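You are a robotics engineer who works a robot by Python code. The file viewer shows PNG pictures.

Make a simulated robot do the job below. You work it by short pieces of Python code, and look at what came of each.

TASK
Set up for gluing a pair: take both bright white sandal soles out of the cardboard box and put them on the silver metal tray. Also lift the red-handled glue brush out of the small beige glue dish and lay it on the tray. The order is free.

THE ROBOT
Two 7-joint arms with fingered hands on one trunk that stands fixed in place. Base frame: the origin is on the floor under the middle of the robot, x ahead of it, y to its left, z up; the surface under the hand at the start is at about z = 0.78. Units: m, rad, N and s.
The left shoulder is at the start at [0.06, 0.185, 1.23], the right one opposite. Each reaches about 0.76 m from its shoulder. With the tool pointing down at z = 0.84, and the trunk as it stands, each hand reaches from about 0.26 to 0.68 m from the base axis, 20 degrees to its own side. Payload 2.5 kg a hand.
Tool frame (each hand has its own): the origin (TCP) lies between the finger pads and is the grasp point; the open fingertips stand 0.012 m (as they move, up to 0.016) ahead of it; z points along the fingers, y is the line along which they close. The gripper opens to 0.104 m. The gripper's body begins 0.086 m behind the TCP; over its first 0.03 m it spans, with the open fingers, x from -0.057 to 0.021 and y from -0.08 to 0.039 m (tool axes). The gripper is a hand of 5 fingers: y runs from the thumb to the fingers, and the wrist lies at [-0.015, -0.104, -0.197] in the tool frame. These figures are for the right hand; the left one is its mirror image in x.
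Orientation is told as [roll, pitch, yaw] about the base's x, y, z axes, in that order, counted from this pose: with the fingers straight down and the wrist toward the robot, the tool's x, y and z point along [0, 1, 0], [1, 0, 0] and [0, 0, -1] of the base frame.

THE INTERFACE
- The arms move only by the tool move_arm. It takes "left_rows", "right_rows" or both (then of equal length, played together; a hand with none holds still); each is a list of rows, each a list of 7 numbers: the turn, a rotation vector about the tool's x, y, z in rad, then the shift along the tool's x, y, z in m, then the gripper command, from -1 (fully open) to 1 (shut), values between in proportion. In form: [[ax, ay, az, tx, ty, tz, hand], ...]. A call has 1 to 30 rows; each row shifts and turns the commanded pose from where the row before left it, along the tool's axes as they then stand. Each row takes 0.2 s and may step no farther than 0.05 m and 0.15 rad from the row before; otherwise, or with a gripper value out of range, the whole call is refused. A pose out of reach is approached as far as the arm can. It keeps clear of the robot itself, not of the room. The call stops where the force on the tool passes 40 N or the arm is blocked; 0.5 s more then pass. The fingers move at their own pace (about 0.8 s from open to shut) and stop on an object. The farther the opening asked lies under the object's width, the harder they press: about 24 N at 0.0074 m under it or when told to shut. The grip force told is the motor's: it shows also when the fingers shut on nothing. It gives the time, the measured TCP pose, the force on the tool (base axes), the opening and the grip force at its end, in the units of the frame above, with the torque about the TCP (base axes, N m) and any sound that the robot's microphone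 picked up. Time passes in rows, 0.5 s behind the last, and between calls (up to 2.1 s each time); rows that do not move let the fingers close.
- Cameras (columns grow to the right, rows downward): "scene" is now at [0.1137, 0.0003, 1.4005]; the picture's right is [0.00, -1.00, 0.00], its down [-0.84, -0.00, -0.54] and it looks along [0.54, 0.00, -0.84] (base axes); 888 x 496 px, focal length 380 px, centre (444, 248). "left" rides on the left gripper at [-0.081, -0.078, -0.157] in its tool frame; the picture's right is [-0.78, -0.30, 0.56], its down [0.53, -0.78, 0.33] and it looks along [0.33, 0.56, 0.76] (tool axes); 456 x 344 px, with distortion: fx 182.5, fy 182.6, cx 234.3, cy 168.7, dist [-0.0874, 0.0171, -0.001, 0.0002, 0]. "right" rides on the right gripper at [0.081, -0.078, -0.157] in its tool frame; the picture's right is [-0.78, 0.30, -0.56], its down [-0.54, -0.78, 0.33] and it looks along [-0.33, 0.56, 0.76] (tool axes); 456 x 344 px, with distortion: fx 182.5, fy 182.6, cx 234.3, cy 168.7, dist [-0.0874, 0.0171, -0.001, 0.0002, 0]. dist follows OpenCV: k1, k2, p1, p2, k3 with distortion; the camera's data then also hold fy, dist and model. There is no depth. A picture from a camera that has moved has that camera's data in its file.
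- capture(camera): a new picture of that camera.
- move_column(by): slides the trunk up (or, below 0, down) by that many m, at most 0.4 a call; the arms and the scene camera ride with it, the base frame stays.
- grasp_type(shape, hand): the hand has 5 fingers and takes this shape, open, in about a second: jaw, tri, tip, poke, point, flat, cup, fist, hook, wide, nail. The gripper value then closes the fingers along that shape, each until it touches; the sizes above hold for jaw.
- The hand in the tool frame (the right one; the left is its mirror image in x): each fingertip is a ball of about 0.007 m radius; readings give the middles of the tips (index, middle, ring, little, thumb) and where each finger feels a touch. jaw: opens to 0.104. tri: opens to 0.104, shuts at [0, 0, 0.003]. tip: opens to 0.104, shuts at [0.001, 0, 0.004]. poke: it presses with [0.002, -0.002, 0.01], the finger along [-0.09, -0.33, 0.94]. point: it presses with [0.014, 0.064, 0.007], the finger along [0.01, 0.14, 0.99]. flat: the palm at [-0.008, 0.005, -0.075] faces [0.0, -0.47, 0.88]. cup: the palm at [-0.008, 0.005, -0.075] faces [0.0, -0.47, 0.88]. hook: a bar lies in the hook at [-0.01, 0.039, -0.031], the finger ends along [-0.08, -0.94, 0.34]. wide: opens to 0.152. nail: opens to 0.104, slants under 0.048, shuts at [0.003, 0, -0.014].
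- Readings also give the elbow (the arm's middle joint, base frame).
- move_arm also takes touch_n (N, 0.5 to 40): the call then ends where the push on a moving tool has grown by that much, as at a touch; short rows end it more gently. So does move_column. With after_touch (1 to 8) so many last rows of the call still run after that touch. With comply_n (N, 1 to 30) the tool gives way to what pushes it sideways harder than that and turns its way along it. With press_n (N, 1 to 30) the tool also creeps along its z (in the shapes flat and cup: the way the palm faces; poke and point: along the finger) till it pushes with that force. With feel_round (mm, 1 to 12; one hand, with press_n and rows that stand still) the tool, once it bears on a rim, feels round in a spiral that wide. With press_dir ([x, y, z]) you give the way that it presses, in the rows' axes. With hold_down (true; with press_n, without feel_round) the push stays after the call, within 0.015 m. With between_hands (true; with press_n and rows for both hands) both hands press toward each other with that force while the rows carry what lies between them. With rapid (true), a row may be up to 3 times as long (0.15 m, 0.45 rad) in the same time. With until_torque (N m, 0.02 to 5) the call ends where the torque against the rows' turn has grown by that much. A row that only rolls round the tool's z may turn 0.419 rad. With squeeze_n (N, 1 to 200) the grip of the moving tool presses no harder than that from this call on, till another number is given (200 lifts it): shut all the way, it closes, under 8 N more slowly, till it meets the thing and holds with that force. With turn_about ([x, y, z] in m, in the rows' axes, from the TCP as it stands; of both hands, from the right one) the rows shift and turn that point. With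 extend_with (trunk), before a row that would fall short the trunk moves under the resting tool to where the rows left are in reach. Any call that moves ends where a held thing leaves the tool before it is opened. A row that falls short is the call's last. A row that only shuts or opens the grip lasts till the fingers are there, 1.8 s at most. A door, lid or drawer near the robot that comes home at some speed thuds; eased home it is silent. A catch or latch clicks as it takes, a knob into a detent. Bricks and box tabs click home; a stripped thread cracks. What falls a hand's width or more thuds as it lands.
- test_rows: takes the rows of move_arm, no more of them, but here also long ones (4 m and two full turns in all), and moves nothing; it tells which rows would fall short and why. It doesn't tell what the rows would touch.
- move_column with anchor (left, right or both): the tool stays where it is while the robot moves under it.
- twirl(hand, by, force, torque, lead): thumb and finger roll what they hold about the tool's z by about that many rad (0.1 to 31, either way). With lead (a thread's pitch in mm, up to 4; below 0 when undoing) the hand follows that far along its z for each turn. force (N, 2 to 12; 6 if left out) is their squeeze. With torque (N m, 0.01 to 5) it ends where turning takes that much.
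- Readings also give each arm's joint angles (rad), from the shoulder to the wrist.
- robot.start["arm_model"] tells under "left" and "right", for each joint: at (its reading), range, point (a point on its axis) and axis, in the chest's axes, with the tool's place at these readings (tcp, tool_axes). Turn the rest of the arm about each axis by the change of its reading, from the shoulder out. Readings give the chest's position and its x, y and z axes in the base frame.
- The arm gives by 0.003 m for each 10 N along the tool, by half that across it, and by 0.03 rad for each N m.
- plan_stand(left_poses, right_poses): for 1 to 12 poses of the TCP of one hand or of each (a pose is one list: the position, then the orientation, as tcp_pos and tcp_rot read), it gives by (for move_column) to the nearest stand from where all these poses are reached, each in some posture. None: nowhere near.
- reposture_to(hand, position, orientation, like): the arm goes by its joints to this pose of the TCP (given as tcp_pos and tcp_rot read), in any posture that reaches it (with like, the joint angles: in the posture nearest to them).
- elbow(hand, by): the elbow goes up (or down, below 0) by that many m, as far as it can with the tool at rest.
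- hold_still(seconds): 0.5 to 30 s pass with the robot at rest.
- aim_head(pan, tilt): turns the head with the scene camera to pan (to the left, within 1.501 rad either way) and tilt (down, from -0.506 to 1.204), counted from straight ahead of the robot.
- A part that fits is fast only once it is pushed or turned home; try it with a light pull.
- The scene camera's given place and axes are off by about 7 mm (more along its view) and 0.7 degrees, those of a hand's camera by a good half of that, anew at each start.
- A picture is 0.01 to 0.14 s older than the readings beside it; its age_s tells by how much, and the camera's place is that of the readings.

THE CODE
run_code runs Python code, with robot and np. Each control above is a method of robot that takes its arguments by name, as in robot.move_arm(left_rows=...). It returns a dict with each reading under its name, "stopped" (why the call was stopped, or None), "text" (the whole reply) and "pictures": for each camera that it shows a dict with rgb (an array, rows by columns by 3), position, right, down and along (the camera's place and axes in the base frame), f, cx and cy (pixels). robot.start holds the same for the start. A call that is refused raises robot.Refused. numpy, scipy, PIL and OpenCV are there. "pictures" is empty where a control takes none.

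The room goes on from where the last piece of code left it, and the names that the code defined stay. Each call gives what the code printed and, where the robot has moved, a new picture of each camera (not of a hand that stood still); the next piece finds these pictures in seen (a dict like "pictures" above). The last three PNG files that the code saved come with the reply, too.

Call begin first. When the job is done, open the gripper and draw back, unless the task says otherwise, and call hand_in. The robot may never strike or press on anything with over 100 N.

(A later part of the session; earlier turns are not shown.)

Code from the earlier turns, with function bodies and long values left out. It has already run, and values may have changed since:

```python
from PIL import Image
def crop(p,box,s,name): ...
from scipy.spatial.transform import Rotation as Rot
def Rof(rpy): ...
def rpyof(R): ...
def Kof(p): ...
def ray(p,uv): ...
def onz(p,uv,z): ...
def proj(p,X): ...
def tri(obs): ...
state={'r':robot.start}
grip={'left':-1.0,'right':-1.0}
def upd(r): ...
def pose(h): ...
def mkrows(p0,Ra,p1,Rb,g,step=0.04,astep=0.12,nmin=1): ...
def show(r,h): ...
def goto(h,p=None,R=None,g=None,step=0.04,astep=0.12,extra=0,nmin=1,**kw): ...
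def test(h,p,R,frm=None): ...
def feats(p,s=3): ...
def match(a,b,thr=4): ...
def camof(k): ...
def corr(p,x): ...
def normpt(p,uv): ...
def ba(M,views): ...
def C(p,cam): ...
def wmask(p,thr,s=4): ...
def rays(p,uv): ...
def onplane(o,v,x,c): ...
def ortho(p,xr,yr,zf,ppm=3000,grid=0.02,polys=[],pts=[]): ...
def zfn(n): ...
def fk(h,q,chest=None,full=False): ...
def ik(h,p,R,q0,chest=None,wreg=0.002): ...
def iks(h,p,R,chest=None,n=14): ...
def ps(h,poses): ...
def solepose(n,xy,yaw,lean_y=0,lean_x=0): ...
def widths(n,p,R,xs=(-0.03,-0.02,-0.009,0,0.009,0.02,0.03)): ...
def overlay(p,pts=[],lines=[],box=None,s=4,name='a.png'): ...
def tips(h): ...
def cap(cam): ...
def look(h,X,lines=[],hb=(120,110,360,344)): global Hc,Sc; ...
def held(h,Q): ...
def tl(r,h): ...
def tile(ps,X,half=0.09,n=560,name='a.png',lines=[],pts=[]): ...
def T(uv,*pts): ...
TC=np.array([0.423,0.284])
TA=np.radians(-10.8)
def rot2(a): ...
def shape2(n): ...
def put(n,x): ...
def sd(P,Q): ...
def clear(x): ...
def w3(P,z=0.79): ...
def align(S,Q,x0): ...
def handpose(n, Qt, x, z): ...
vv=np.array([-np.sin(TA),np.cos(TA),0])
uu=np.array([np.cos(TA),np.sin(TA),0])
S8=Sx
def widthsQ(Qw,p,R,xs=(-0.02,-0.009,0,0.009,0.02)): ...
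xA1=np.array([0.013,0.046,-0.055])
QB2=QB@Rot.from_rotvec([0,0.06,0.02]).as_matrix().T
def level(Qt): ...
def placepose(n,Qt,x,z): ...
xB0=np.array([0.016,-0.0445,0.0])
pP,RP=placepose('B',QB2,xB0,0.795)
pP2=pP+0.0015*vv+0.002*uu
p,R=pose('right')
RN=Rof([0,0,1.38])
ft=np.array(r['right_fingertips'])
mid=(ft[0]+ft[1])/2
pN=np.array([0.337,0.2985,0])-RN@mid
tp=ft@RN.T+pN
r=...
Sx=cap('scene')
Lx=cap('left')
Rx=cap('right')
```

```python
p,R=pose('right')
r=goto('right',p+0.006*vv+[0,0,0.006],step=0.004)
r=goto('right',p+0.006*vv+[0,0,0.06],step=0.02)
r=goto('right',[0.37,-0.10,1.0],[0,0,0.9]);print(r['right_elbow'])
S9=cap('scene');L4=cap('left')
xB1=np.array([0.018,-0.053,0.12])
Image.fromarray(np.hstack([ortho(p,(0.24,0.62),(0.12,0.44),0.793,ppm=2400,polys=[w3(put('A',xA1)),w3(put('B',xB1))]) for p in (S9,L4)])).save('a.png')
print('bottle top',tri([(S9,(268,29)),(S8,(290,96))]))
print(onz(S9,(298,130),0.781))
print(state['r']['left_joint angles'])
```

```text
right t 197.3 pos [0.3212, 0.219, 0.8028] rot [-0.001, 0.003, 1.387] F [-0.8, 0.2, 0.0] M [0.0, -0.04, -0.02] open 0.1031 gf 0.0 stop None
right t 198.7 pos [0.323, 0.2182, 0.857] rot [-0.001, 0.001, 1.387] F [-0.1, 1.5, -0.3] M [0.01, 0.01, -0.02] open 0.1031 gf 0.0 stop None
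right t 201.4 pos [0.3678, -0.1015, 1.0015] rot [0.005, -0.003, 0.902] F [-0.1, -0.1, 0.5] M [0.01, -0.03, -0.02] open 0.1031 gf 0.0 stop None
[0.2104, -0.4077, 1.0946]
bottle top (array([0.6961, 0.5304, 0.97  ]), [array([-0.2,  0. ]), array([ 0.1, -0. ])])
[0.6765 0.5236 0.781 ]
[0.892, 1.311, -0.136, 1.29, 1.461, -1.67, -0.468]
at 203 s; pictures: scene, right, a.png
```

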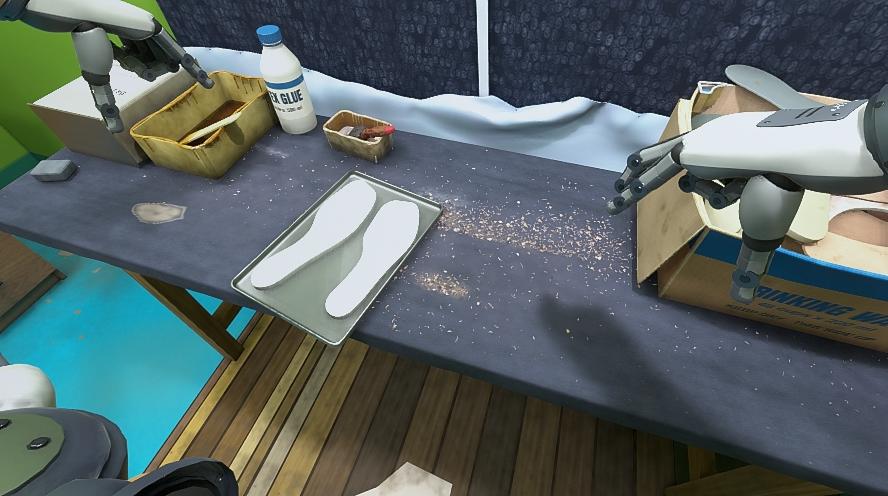

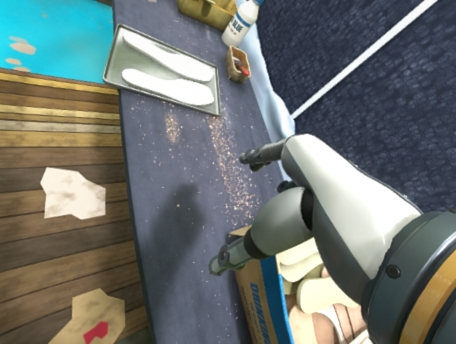

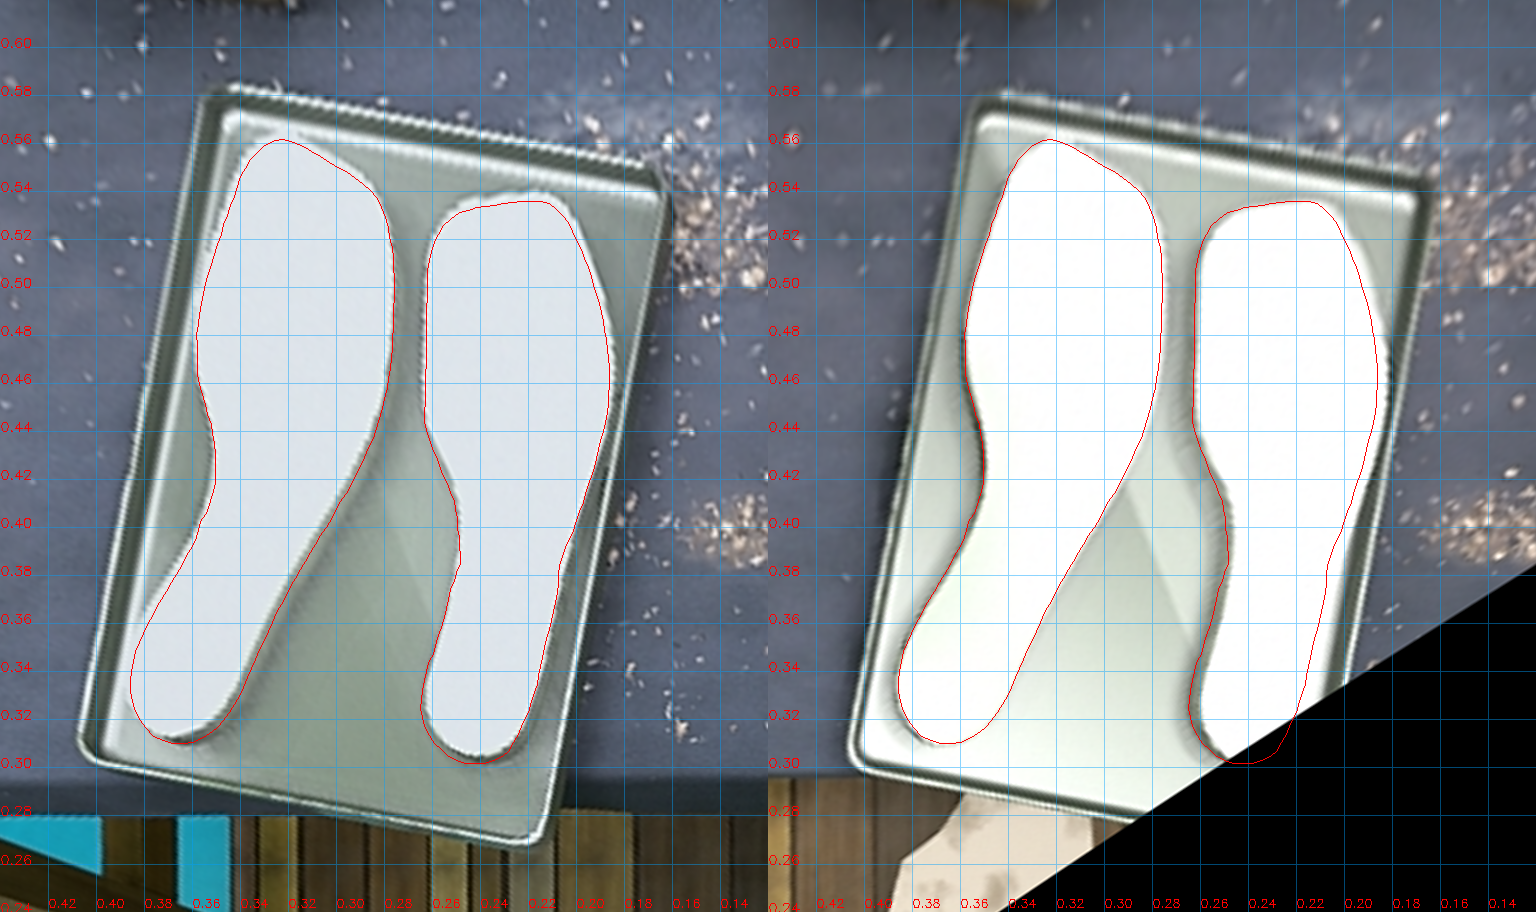

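```python
r=upd(robot.grasp_type(shape='tri',hand='left'))
r=goto('left',[0.56,0.42,0.94],[0,-0.2,-0.17],g=0.1);print(r['left_joint angles'])
La=cap('left')
r=goto('left',[0.63,0.36,0.93],[0,-0.3,0.0]);print(r['left_joint angles'])
Lb=cap('left')
r=goto('left',[0.60,0.29,0.90],[0,-0.3,0.3]);print(r['left_joint angles'])
Lc=cap('left');Sa=cap('scene')
uvb=tile([La,Lb,Lc,Sa],[0.66,0.35,0.825],0.085,700)
```

```text
left t 208.2 pos [0.5593, 0.4188, 0.9383] rot [0.005, -0.193, -0.169] F [-0.5, 1.3, -0.1] M [0.0, -0.01, -0.01] open 0.0459 gf 0.1 stop None
[0.925, 0.976, -0.269, 1.234, 1.166, -1.279, -0.295]
left t 209.3 pos [0.6308, 0.36, 0.933] rot [0.0, -0.305, -0.001] F [0.5, -0.3, -0.6] M [0.04, 0.01, 0.02] open 0.0475 gf 0.1 stop None
[0.99, 0.771, -0.382, 1.239, 0.834, -1.11, 0.026]
left t 210.3 pos [0.5981, 0.2895, 0.9013] rot [-0.01, -0.304, 0.306] F [0.9, 0.6, -0.7] M [-0.01, -0.02, 0.0] open 0.0475 gf 0.0 stop None
[0.813, 0.681, -0.464, 1.648, 0.344, -1.349, 0.679]
at 210 s; pictures: scene, left, a.png
```

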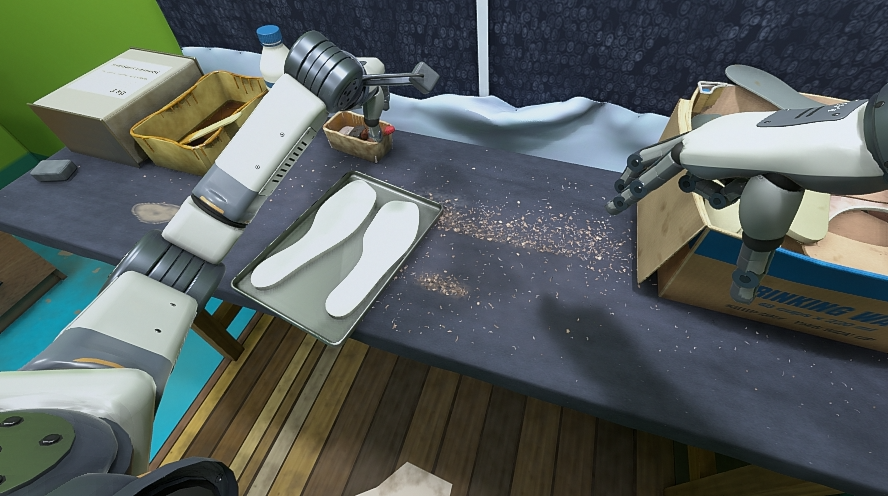

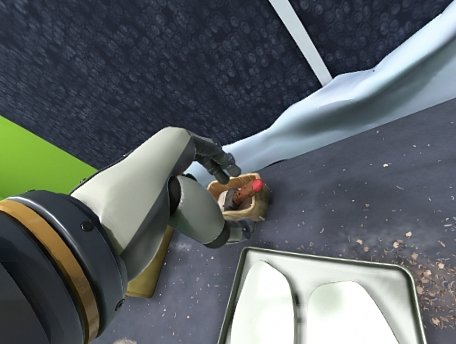

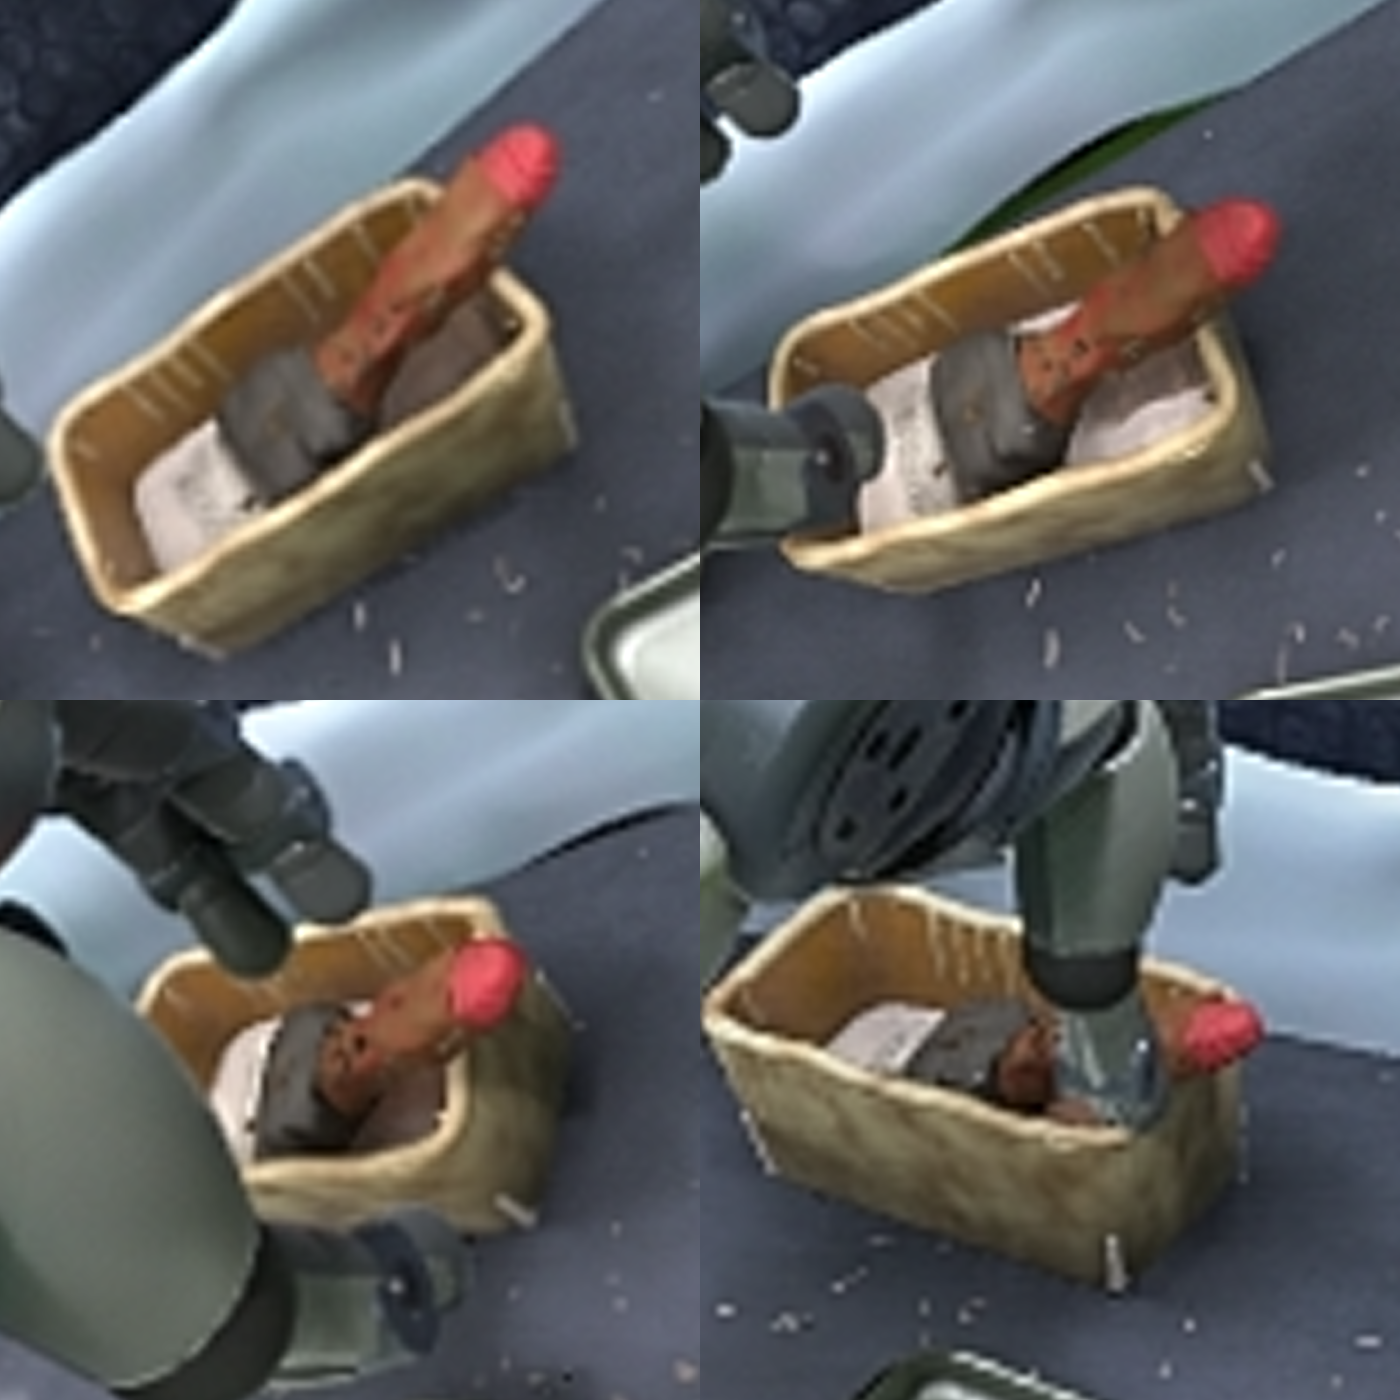

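```python
cp,e=T(uvb,(520,162),(1240,240),(487,982),(1224,1035));print('cap',cp,e)
nk,e=T(uvb,(348,380),(1052,380),(348,1068),(1025,1065));print('neck',nk,e)
print('spot',T(uvb,(381,327),(1078,349),(361,1043)))
print('spot2',T(uvb,(346,355),(1046,370),(338,1055)))
print('ferr spot',T(uvb,(272,425),(972,417),(284,1073)))
print('ferr farL',T(uvb,(220,415),(935,362),(285,1020),(950,1012)))
print('ferr farR',T(uvb,(300,348),(1010,335),(335,1003),(1010,1003)))
print('bristle far',T(uvb,(135,490),(215,1075),(862,1012)))
print('rim NR',T(uvb,(538,325),(1225,405),(450,1135),(1130,1138)))
print('rim FR',T(uvb,(425,187),(1155,195),(485,908)))
print('rim FL',T(uvb,(62,428),(790,345),(165,975),(850,893)))
print('rim NL',T(uvb,(115,603),(790,553),(710,1018)))
print('tips',tips('left')[[0,1,4]])
print('idx',T(uvb,(325,878),(1195,860)))
ax=(nk-cp)/np.linalg.norm(nk-cp);print(ax)
def zb(X,Y): return cp[2]+ax[2]*((X-cp[0])*ax[0]+(Y-cp[1])*ax[1])/(ax[0]**2+ax[1]**2)
Image.fromarray(np.vstack([ortho(p,(0.61,0.71),(0.27,0.45),zb,ppm=5000,grid=0.01) for p in (La,Lb)])).save('a.png')
overlay(Lc,tips('left')[[0,1,4]],[],(180,120,320,270),6,'b.png')
```

```text
cap [0.6478 0.296  0.8486] 1.1
neck [0.6569 0.3545 0.8206] 1.0
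spot (array([0.6543, 0.3414, 0.8309]), np.float64(1.1))
spot2 (array([0.6562, 0.3516, 0.8275]), np.float64(1.4))
ferr spot (array([0.6608, 0.3766, 0.8193]), np.float64(2.2))
ferr farL (array([0.6835, 0.3869, 0.8125]), np.float64(1.8))
ferr farR (array([0.6707, 0.3592, 0.8269]), np.float64(2.9))
bristle far (array([0.6825, 0.417 , 0.8074]), np.float64(1.5))
rim NR (array([0.6271, 0.3158, 0.8288]), np.float64(1.8))
rim FR (array([0.6835, 0.3096, 0.8291]), np.float64(1.3))
rim FL (array([0.701 , 0.422 , 0.8289]), np.float64(1.0))
rim NL (array([0.6403, 0.4313, 0.8295]), np.float64(0.7))
tips [[0.6288 0.2901 0.9056]
 [0.6243 0.3076 0.9066]
 [0.5717 0.281  0.8899]]
idx (array([0.6348, 0.2918, 0.9029]), np.float64(1.1))
[ 0.1381  0.8936 -0.427 ]
at 210 s; pictures: a.png, b.png
```

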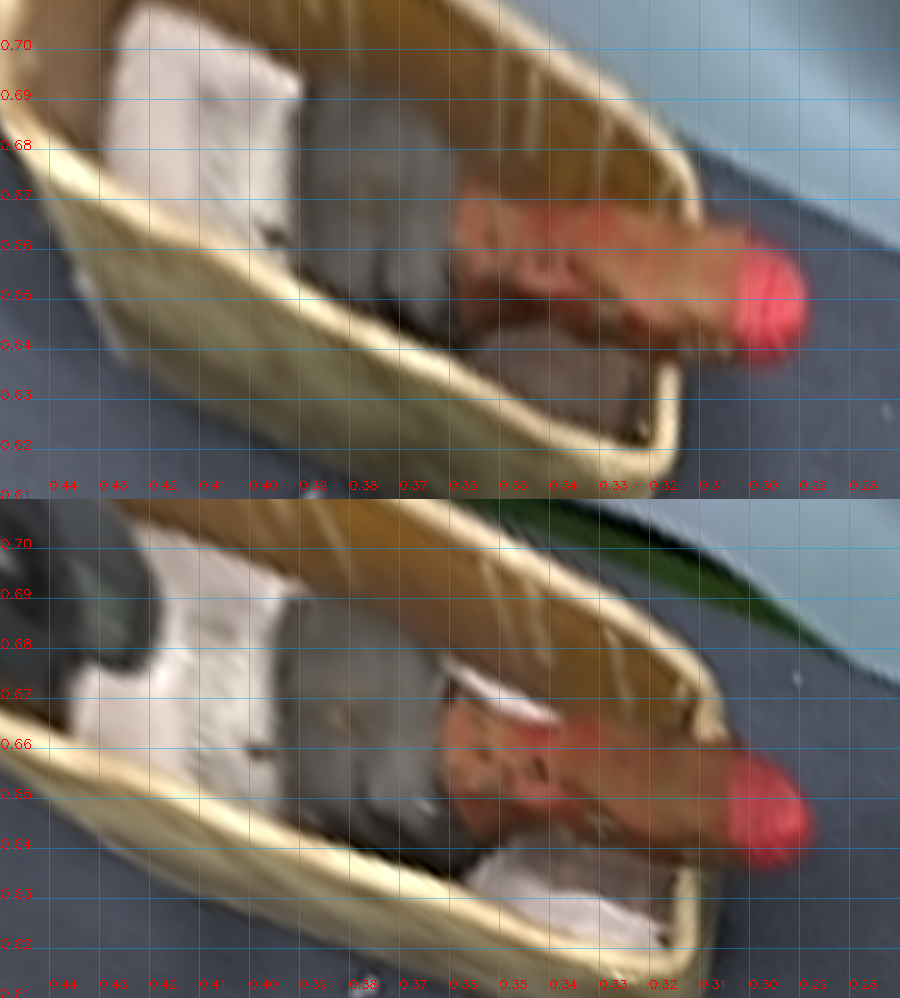

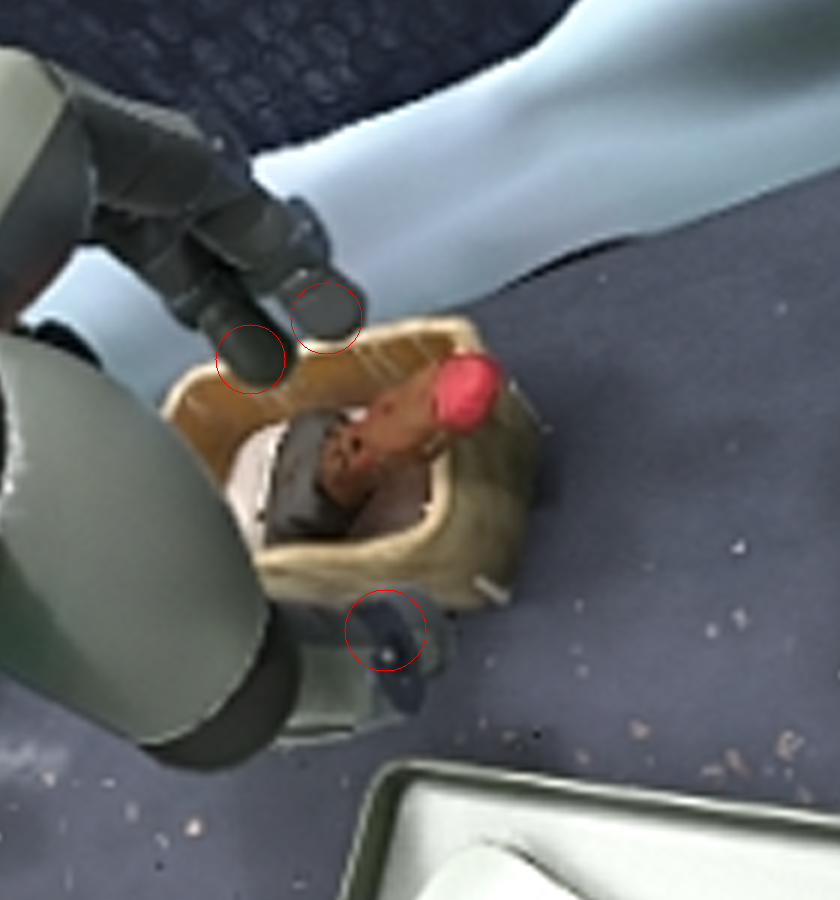

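```python
az=np.arctan2(ax[1],ax[0])-np.pi/2
def Rbr(phi,psi):
    return Rof([0,0,az])@Rot.from_rotvec([0,-phi,0]).as_matrix()@Rot.from_rotvec([psi,0,0]).as_matrix()
G=cp+ax*0.0225;print(G,az)
q0=np.array(state['r']['left_joint angles'])
for phi in (0.15,0.25,0.35,0.44):
    for psi in (0,-0.1,-0.2):
        R=Rbr(phi,psi);p=G-R[:,2]*0.0035
        q,e=ik('left',p,R,q0,[0,0,1.04]);w=p+R@[0.015,-0.104,-0.197]
        print(phi,psi,R[:,0].round(2),q.round(2),round(e,4),w.round(3),np.linalg.norm(w-[0.06,0.185,1.04]).round(3))
for ch in (1.04,1.12,1.2):
    q,e=ik('left',np.array([0.405,0.278,0.797]),Rof([0,0,1.38]),np.array([0.5,0.5,-0.5,1.8,0,-1.5,1.8]),[0,0,ch]);print(ch,q,e,fk('left',q,[0,0,ch],True)[2][3])
```

```text
[0.6509 0.3161 0.839 ] -0.15336548601661648
0.15 0 [ 0.15  0.98 -0.15] [ 1.4   0.41 -0.25  0.32  0.73 -1.2  -0.47] 0.0006 [0.555 0.376 1.035] 0.531
0.15 -0.1 [ 0.15  0.98 -0.15] [ 1.19  0.5  -0.27  0.68  0.85 -1.2  -0.35] 0.0001 [0.535 0.378 1.024] 0.513
0.15 -0.2 [ 0.15  0.98 -0.15] [ 1.05  0.55 -0.25  0.88  0.91 -1.14 -0.29] 0.0001 [0.517 0.378 1.011] 0.497
0.25 0 [ 0.15  0.96 -0.25] [ 1.46  0.41 -0.16  0.17  0.74 -1.17 -0.54] 0.0061 [0.558 0.395 1.03 ] 0.541
0.25 -0.1 [ 0.15  0.96 -0.25] [ 1.25  0.48 -0.19  0.52  0.87 -1.21 -0.43] 0.0002 [0.538 0.396 1.018] 0.523
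0.25 -0.2 [ 0.15  0.96 -0.25] [ 1.09  0.53 -0.18  0.77  0.95 -1.16 -0.35] 0.0001 [0.52  0.395 1.006] 0.507
0.35 0 [ 0.14  0.93 -0.34] [ 1.45  0.44 -0.11  0.16  0.79 -1.19 -0.54] 0.013 [0.561 0.414 1.022] 0.551
0.35 -0.1 [ 0.14  0.93 -0.34] [ 1.38  0.46 -0.09  0.24  0.85 -1.17 -0.56] 0.0012 [0.541 0.413 1.011] 0.533
0.35 -0.2 [ 0.14  0.93 -0.34] [ 1.13  0.51 -0.11  0.64  0.97 -1.17 -0.41] 0.0002 [0.522 0.411 0.999] 0.516
0.44 0 [ 0.14  0.89 -0.43] [ 1.43  0.46 -0.07  0.16  0.83 -1.21 -0.54] 0.0193 [0.563 0.43  1.014] 0.56
0.44 -0.1 [ 0.14  0.89 -0.43] [ 1.4   0.47 -0.03  0.17  0.87 -1.17 -0.58] 0.0071 [0.543 0.428 1.004] 0.542
0.44 -0.2 [ 0.14  0.89 -0.43] [ 1.2   0.5  -0.04  0.48  0.99 -1.18 -0.48] 0.0003 [0.524 0.425 0.992] 0.525
1.04 [ 1.4834  0.9658 -1.6416  2.0295  1.0359 -1.9571  2.3884] 0.00013984548458613762 [0.2292 0.3957 1.0238]
1.12 [ 0.9577  0.9005 -1.2871  1.929   0.6803 -1.9571  2.2894] 0.00013710993795919328 [0.2127 0.3846 1.0195]
1.2 [ 0.3048  0.5322 -0.5772  1.7394 -0.0179 -1.9073  1.8164] 8.385335862643077e-06 [0.1475 0.3126 0.9779]
at 210 s; pictures: none, as the robot has not moved
```

```python
r=goto('left',[0.61,0.31,0.94],[0,-0.2,0.0])
r=upd(robot.move_column(by=-0.03))
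RG=Rbr(0.3,-0.14);G=cp+ax*0.021;pG=G-RG[:,2]*0.0035;print(pG,rpyof(RG))
r=goto('left',pG-RG[:,2]*0.055,RG,g=0.3,step=0.02,astep=0.06)
r=goto('left',pG-RG[:,2]*0.024,RG,step=0.006,touch_n=2.5);tl(r,'left');print(r['left_joint angles'])
Lx=cap('left');Sx=cap('scene');Rx=cap('right')
axl=np.array([cp-ax*0.008,cp+ax*0.13])
uvb=tile([Lx,Sx,Rx],G,0.07,700,lines=[axl],pts=list(tips('left')[[0,1,4]])+[G])
print(tips('left')[[0,1,4]])
```

```text
left t 211.2 pos [0.6101, 0.3113, 0.938] rot [0.002, -0.192, -0.001] F [0.6, -0.2, -0.8] M [-0.02, -0.01, -0.01] open 0.0475 gf 0.0 stop None
[0.6504 0.3159 0.8429] [-0.3028 -0.1337 -0.1117]
left t 214.2 pos [0.6448, 0.3333, 0.8947] rot [-0.303, -0.136, -0.113] F [-0.1, 0.4, -0.2] M [0.02, 0.02, 0.01] open 0.0359 gf 0.0 stop None
left t 215.8 pos [0.6477, 0.3235, 0.8639] rot [-0.303, -0.136, -0.113] F [-0.9, -0.2, 0.5] M [0.04, 0.0, 0.02] open 0.0359 gf 0.0 stop None
['left_fingertips: [[-0.0087, 0.0249, 0.004], [0.0088, 0.0258, 0.0034], [0.0257, -0.0066, -0.0559], [0.0359, -0.0078, -0.0622], [0.0001, -0.0257, 0.0029]]']
[1.248, 0.562, -0.342, 0.574, 1.082, -1.189, -0.38]
[[0.6713 0.3113 0.8661]
 [0.6747 0.3279 0.8616]
 [0.6227 0.3256 0.8576]]
at 216 s; pictures: scene, right, left, a.png
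```

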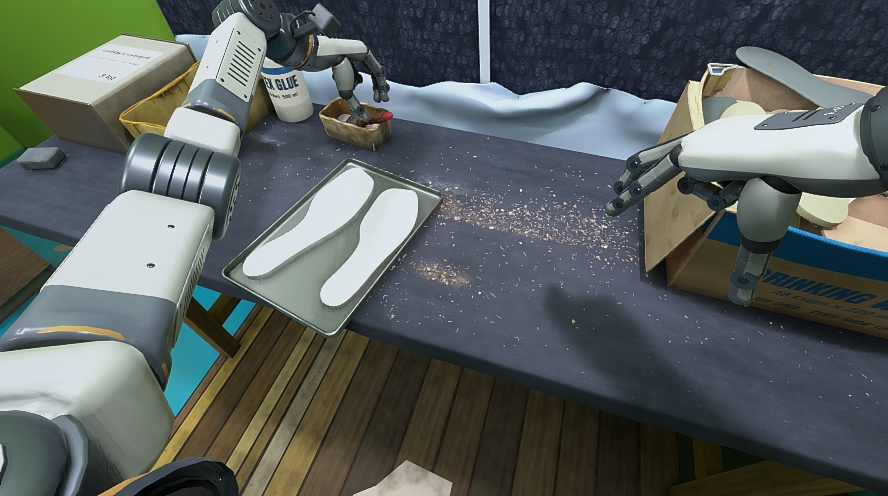

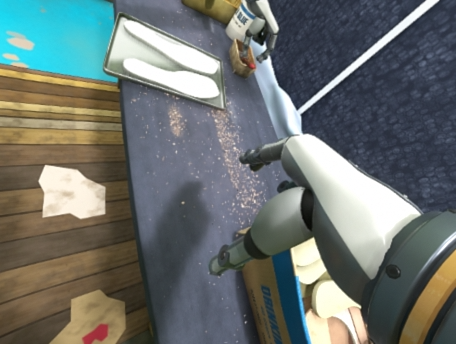

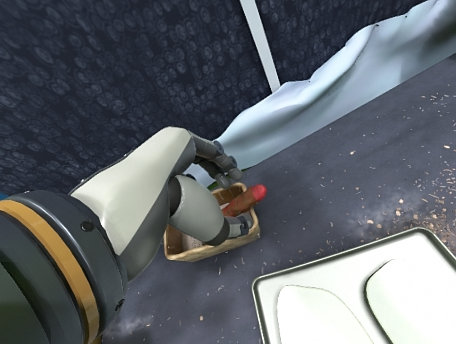

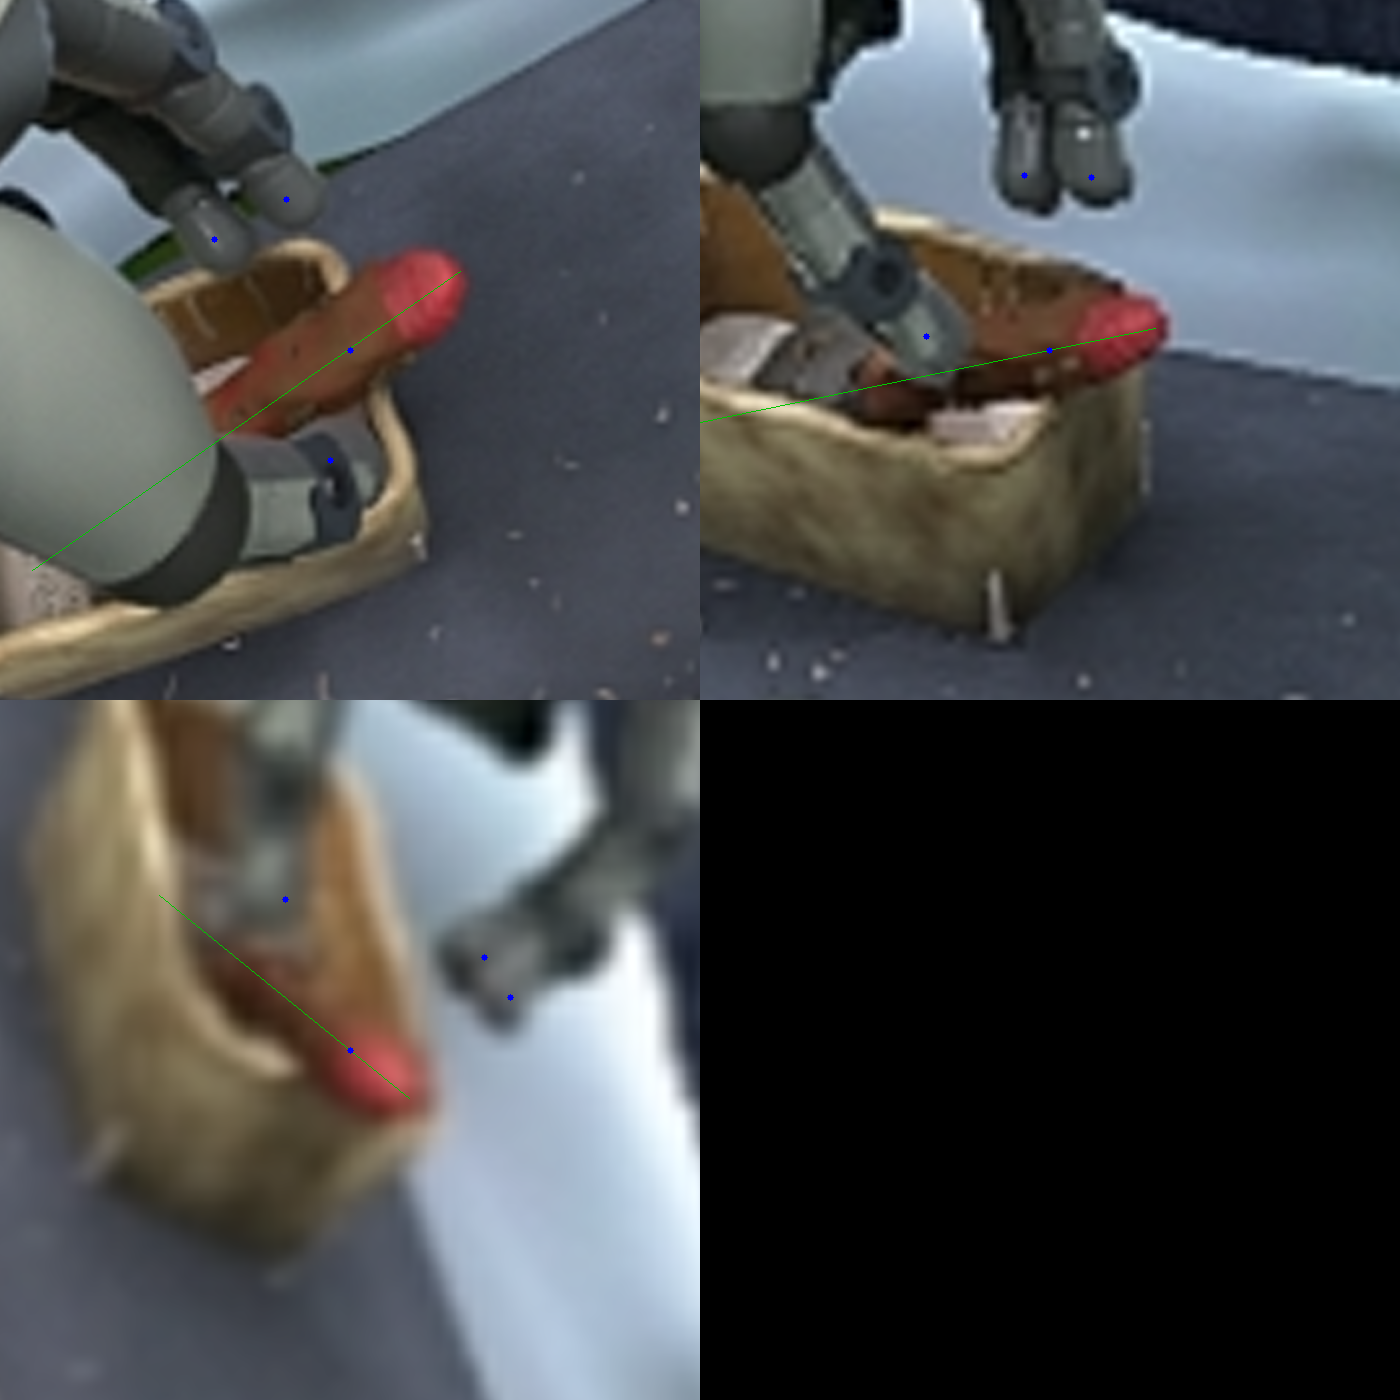

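```python
r=goto('left',pG-RG[:,2]*0.012,RG,g=0.38,step=0.004,touch_n=2)
r=goto('left',pG,RG,step=0.001,touch_n=1.6);tl(r,'left')
print((pose('left')[0]-pG)@RG,tips('left')[[0,1,4]])
Lx=cap('left');Sx=cap('scene');Rx=cap('right')
uvb=tile([Lx,Sx,Rx],G,0.06,700,lines=[axl],pts=list(tips('left')[[0,1,4]])+[G])
```

```text
left t 216.9 pos [0.6498, 0.3183, 0.8536] rot [-0.303, -0.136, -0.113] F [-0.2, 0.0, 0.3] M [0.04, 0.03, 0.01] open 0.032 gf 0.0 stop None
left t 219.4 pos [0.6493, 0.3161, 0.8444] rot [-0.301, -0.128, -0.11] F [0.6, 0.7, 0.6] M [0.0, 0.01, -0.03] open 0.0321 gf 0.0 stop None
['left_fingertips: [[-0.0093, 0.0238, 0.0033], [0.0087, 0.0224, 0.0044], [0.0248, -0.007, -0.0548], [0.0371, -0.0081, -0.0614], [-0.0001, -0.0239, 0.0034]]', 'left_touch: [-, -, -, -, [0.0028, -0.0268, 0.0113]]']
[-0.0004 -0.0009 -0.0016] [[0.6717 0.3037 0.847 ]
 [0.673  0.3205 0.8405]
 [0.626  0.3176 0.8382]]
at 219 s; pictures: scene, left, a.png
```

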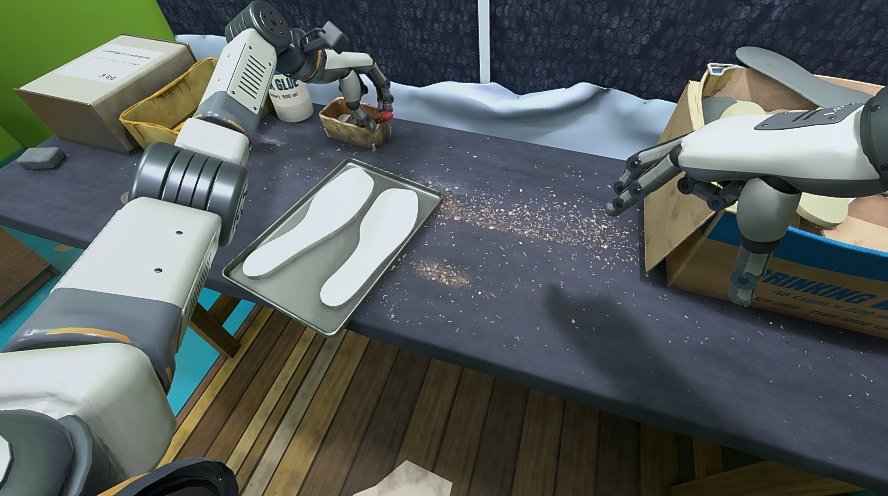

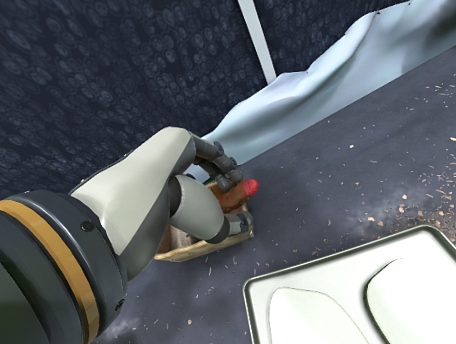

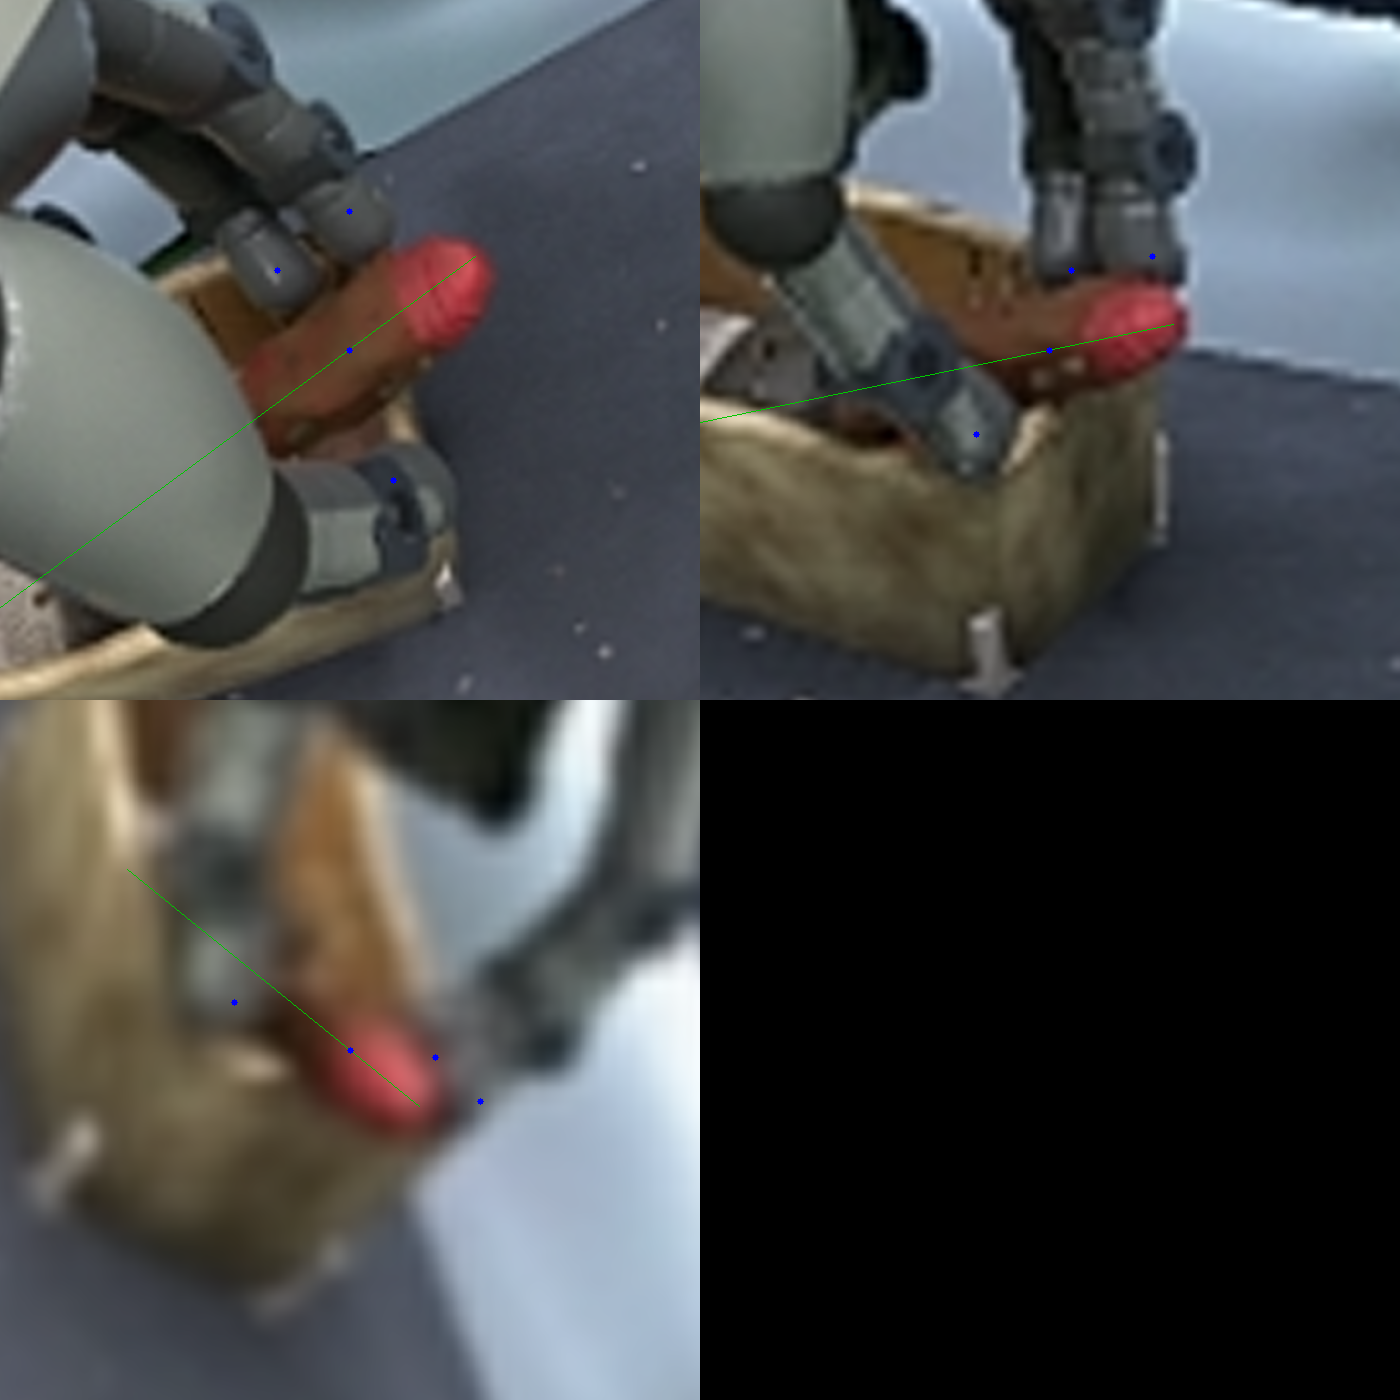

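```python
grip['left']=1.0
r=upd(robot.move_arm(left_rows=[[0,0,0,0,0.0008,0,0.46],[0,0,0,0,0.0004,0.0008,0.54]]+[[0,0,0,0,0,0,g] for g in (0.62,0.75,1,1,1)],squeeze_n=12));show(r,'left');tl(r,'left')
pg,Rg=pose('left')
axT=(axl-pg)@Rg
Lx=cap('left');Sx=cap('scene')
uvb=tile([Lx,Sx],G,0.06,700,'a.png',lines=[axl],pts=list(tips('left')[[0,1,4]])+[G])
r=goto('left',pg+[0,0,0.012],step=0.002,extra=1);tl(r,'left')
Lx=cap('left');Sx=cap('scene')
uvb=tile([Lx,Sx],G+[0,0.03,0],0.08,700,'b.png',lines=[held('left',axT)],pts=list(tips('left')[[0,1,4]]))
```

```text
left t 221.4 pos [0.6511, 0.3162, 0.8443] rot [-0.3, -0.131, -0.111] F [0.3, -0.6, 1.9] M [-0.05, -0.01, 0.0] open 0.0212 gf 12.4 stop None
['left_fingertips: [[-0.0078, 0.0173, 0.003], [0.0096, 0.0149, 0.0025], [0.0257, -0.006, -0.064], [0.037, -0.0062, -0.0697], [0.0008, -0.0134, 0.0023]]', 'left_touch: [[-0.0085, 0.0119, 0.0045], [0.0087, 0.0112, 0.0038], -, -, [-0.0007, -0.0078, 0.0045]]']
left t 223.5 pos [0.6515, 0.3155, 0.8568] rot [-0.302, -0.129, -0.109] F [-0.2, -0.3, -0.6] M [-0.01, 0.01, -0.04] open 0.0174 gf 0.1 stop None
['left_fingertips: [[-0.0062, 0.0109, 0.0022], [0.0084, 0.0103, 0.0009], [0.0248, -0.004, -0.0656], [0.037, -0.0062, -0.0697], [-0.0008, -0.002, -0.0023]]']
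at 224 s; pictures: scene, left, a.png, b.png
```

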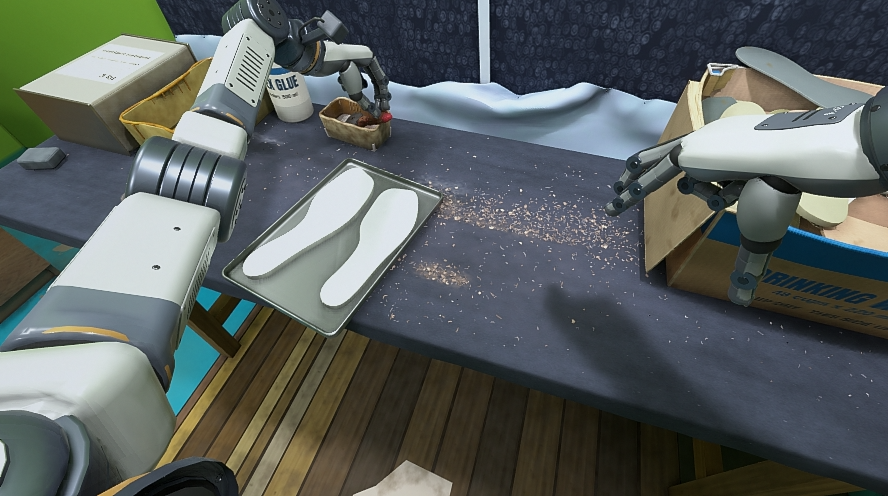

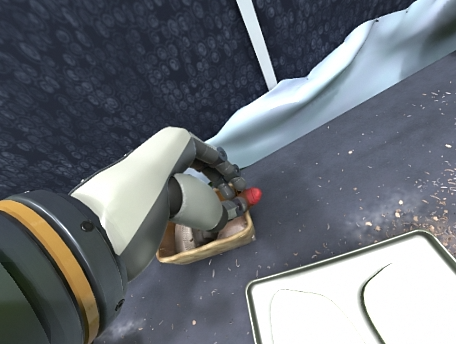

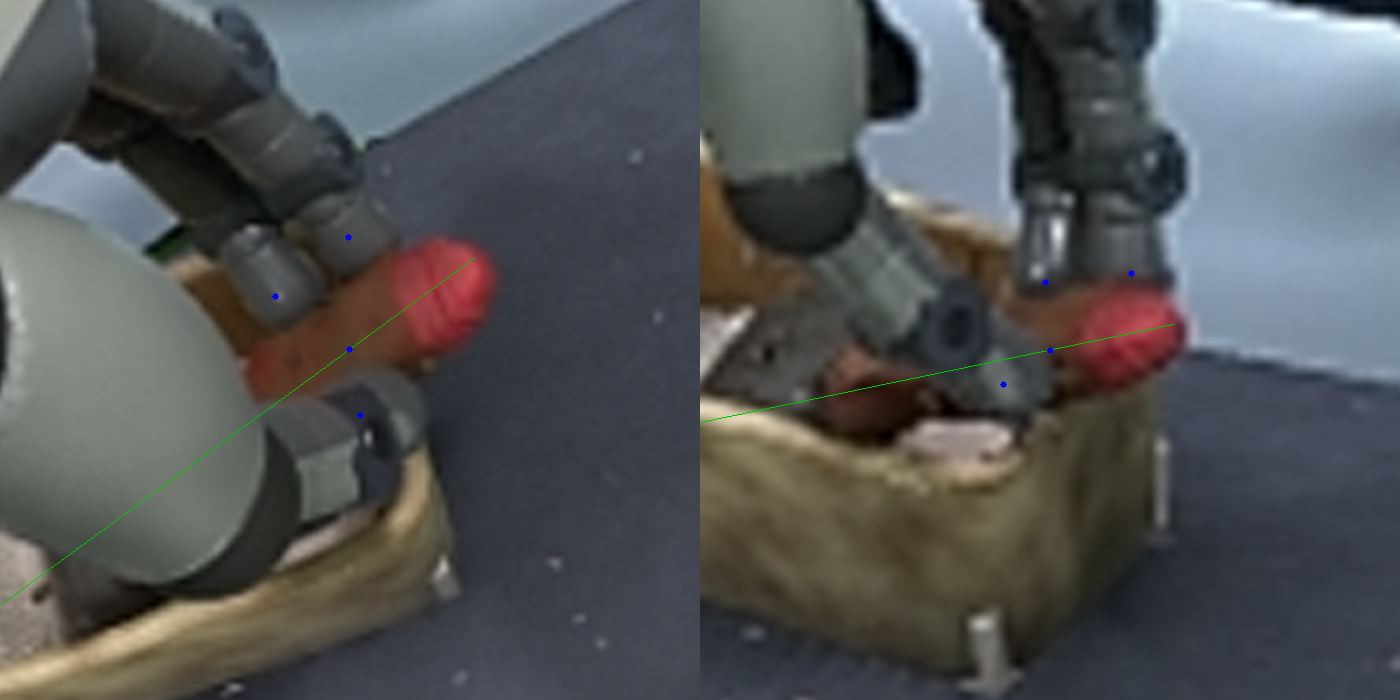

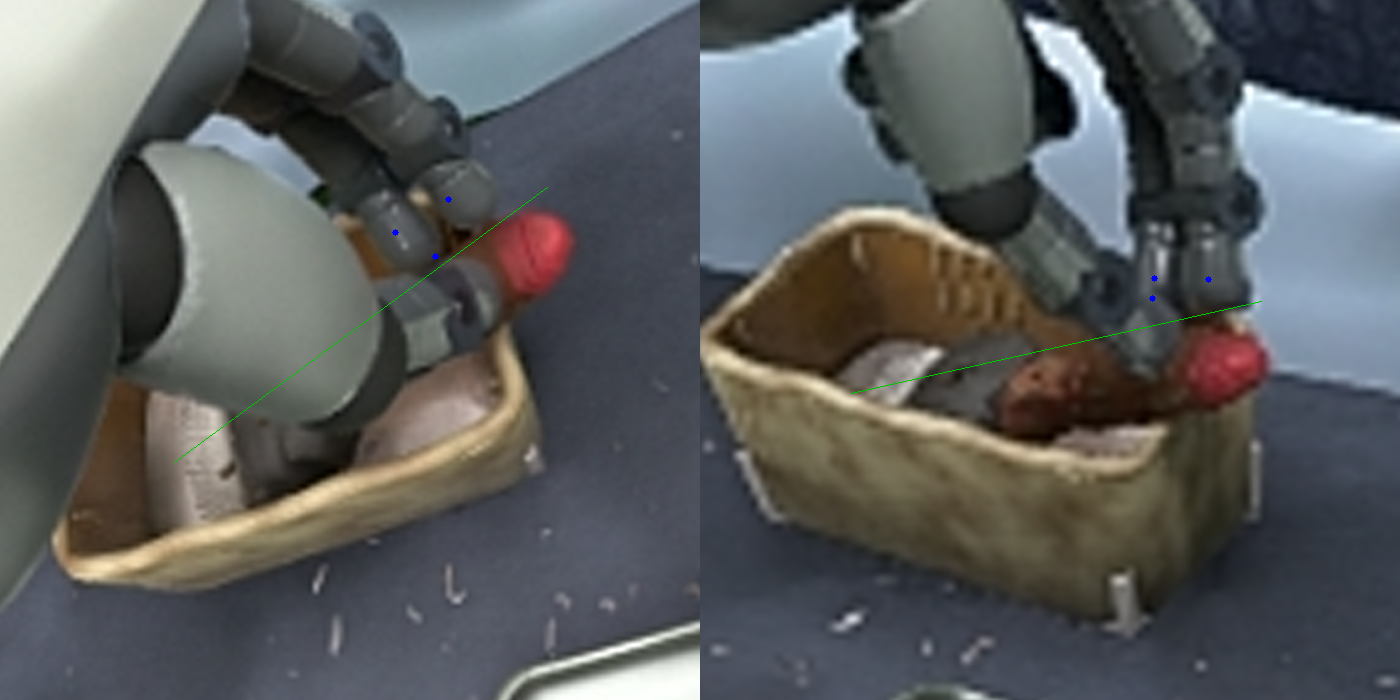

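```python
p,R=pose('left')
r=goto('left',p+[0,0,0.02],step=0.006)
r=goto('left',[0.60,0.40,0.92],[0,-0.2,-0.15],g=0.3,step=0.03,astep=0.08)
La=cap('left')
r=goto('left',[0.635,0.345,0.91],[0,-0.3,0.15],step=0.03,astep=0.08)
Lb=cap('left')
r=goto('left',[0.57,0.345,0.875],[0,-0.6,0.0],step=0.03,astep=0.08)
Lc=cap('left');Sa=cap('scene')
uvb=tile([La,Lb,Lc,Sa],[0.655,0.33,0.83],0.065,700,lines=[axl],pts=[cp,nk])
```

```text
left t 224.9 pos [0.6487, 0.3155, 0.8653] rot [-0.3, -0.127, -0.111] F [0.3, 0.2, 0.1] M [0.05, -0.04, -0.03] open 0.0 gf 12.3 stop stopped in row 4 (left hand): the held thing left the tool; the commanded pose is now the measured one
left t 226.2 pos [0.6014, 0.4014, 0.9171] rot [0.003, -0.198, -0.153] F [0.2, 0.3, 0.7] M [-0.02, 0.01, -0.02] open 0.0358 gf 0.1 stop None
left t 227.4 pos [0.6354, 0.3437, 0.9123] rot [-0.004, -0.304, 0.159] F [0.4, -1.1, 0.4] M [0.03, 0.03, 0.05] open 0.0359 gf 0.0 stop None
left t 228.9 pos [0.571, 0.3449, 0.8751] rot [-0.001, -0.597, -0.009] F [0.0, -0.6, 0.0] M [-0.02, 0.04, -0.04] open 0.0359 gf 0.0 stop None
at 229 s; pictures: scene, left, a.png
```

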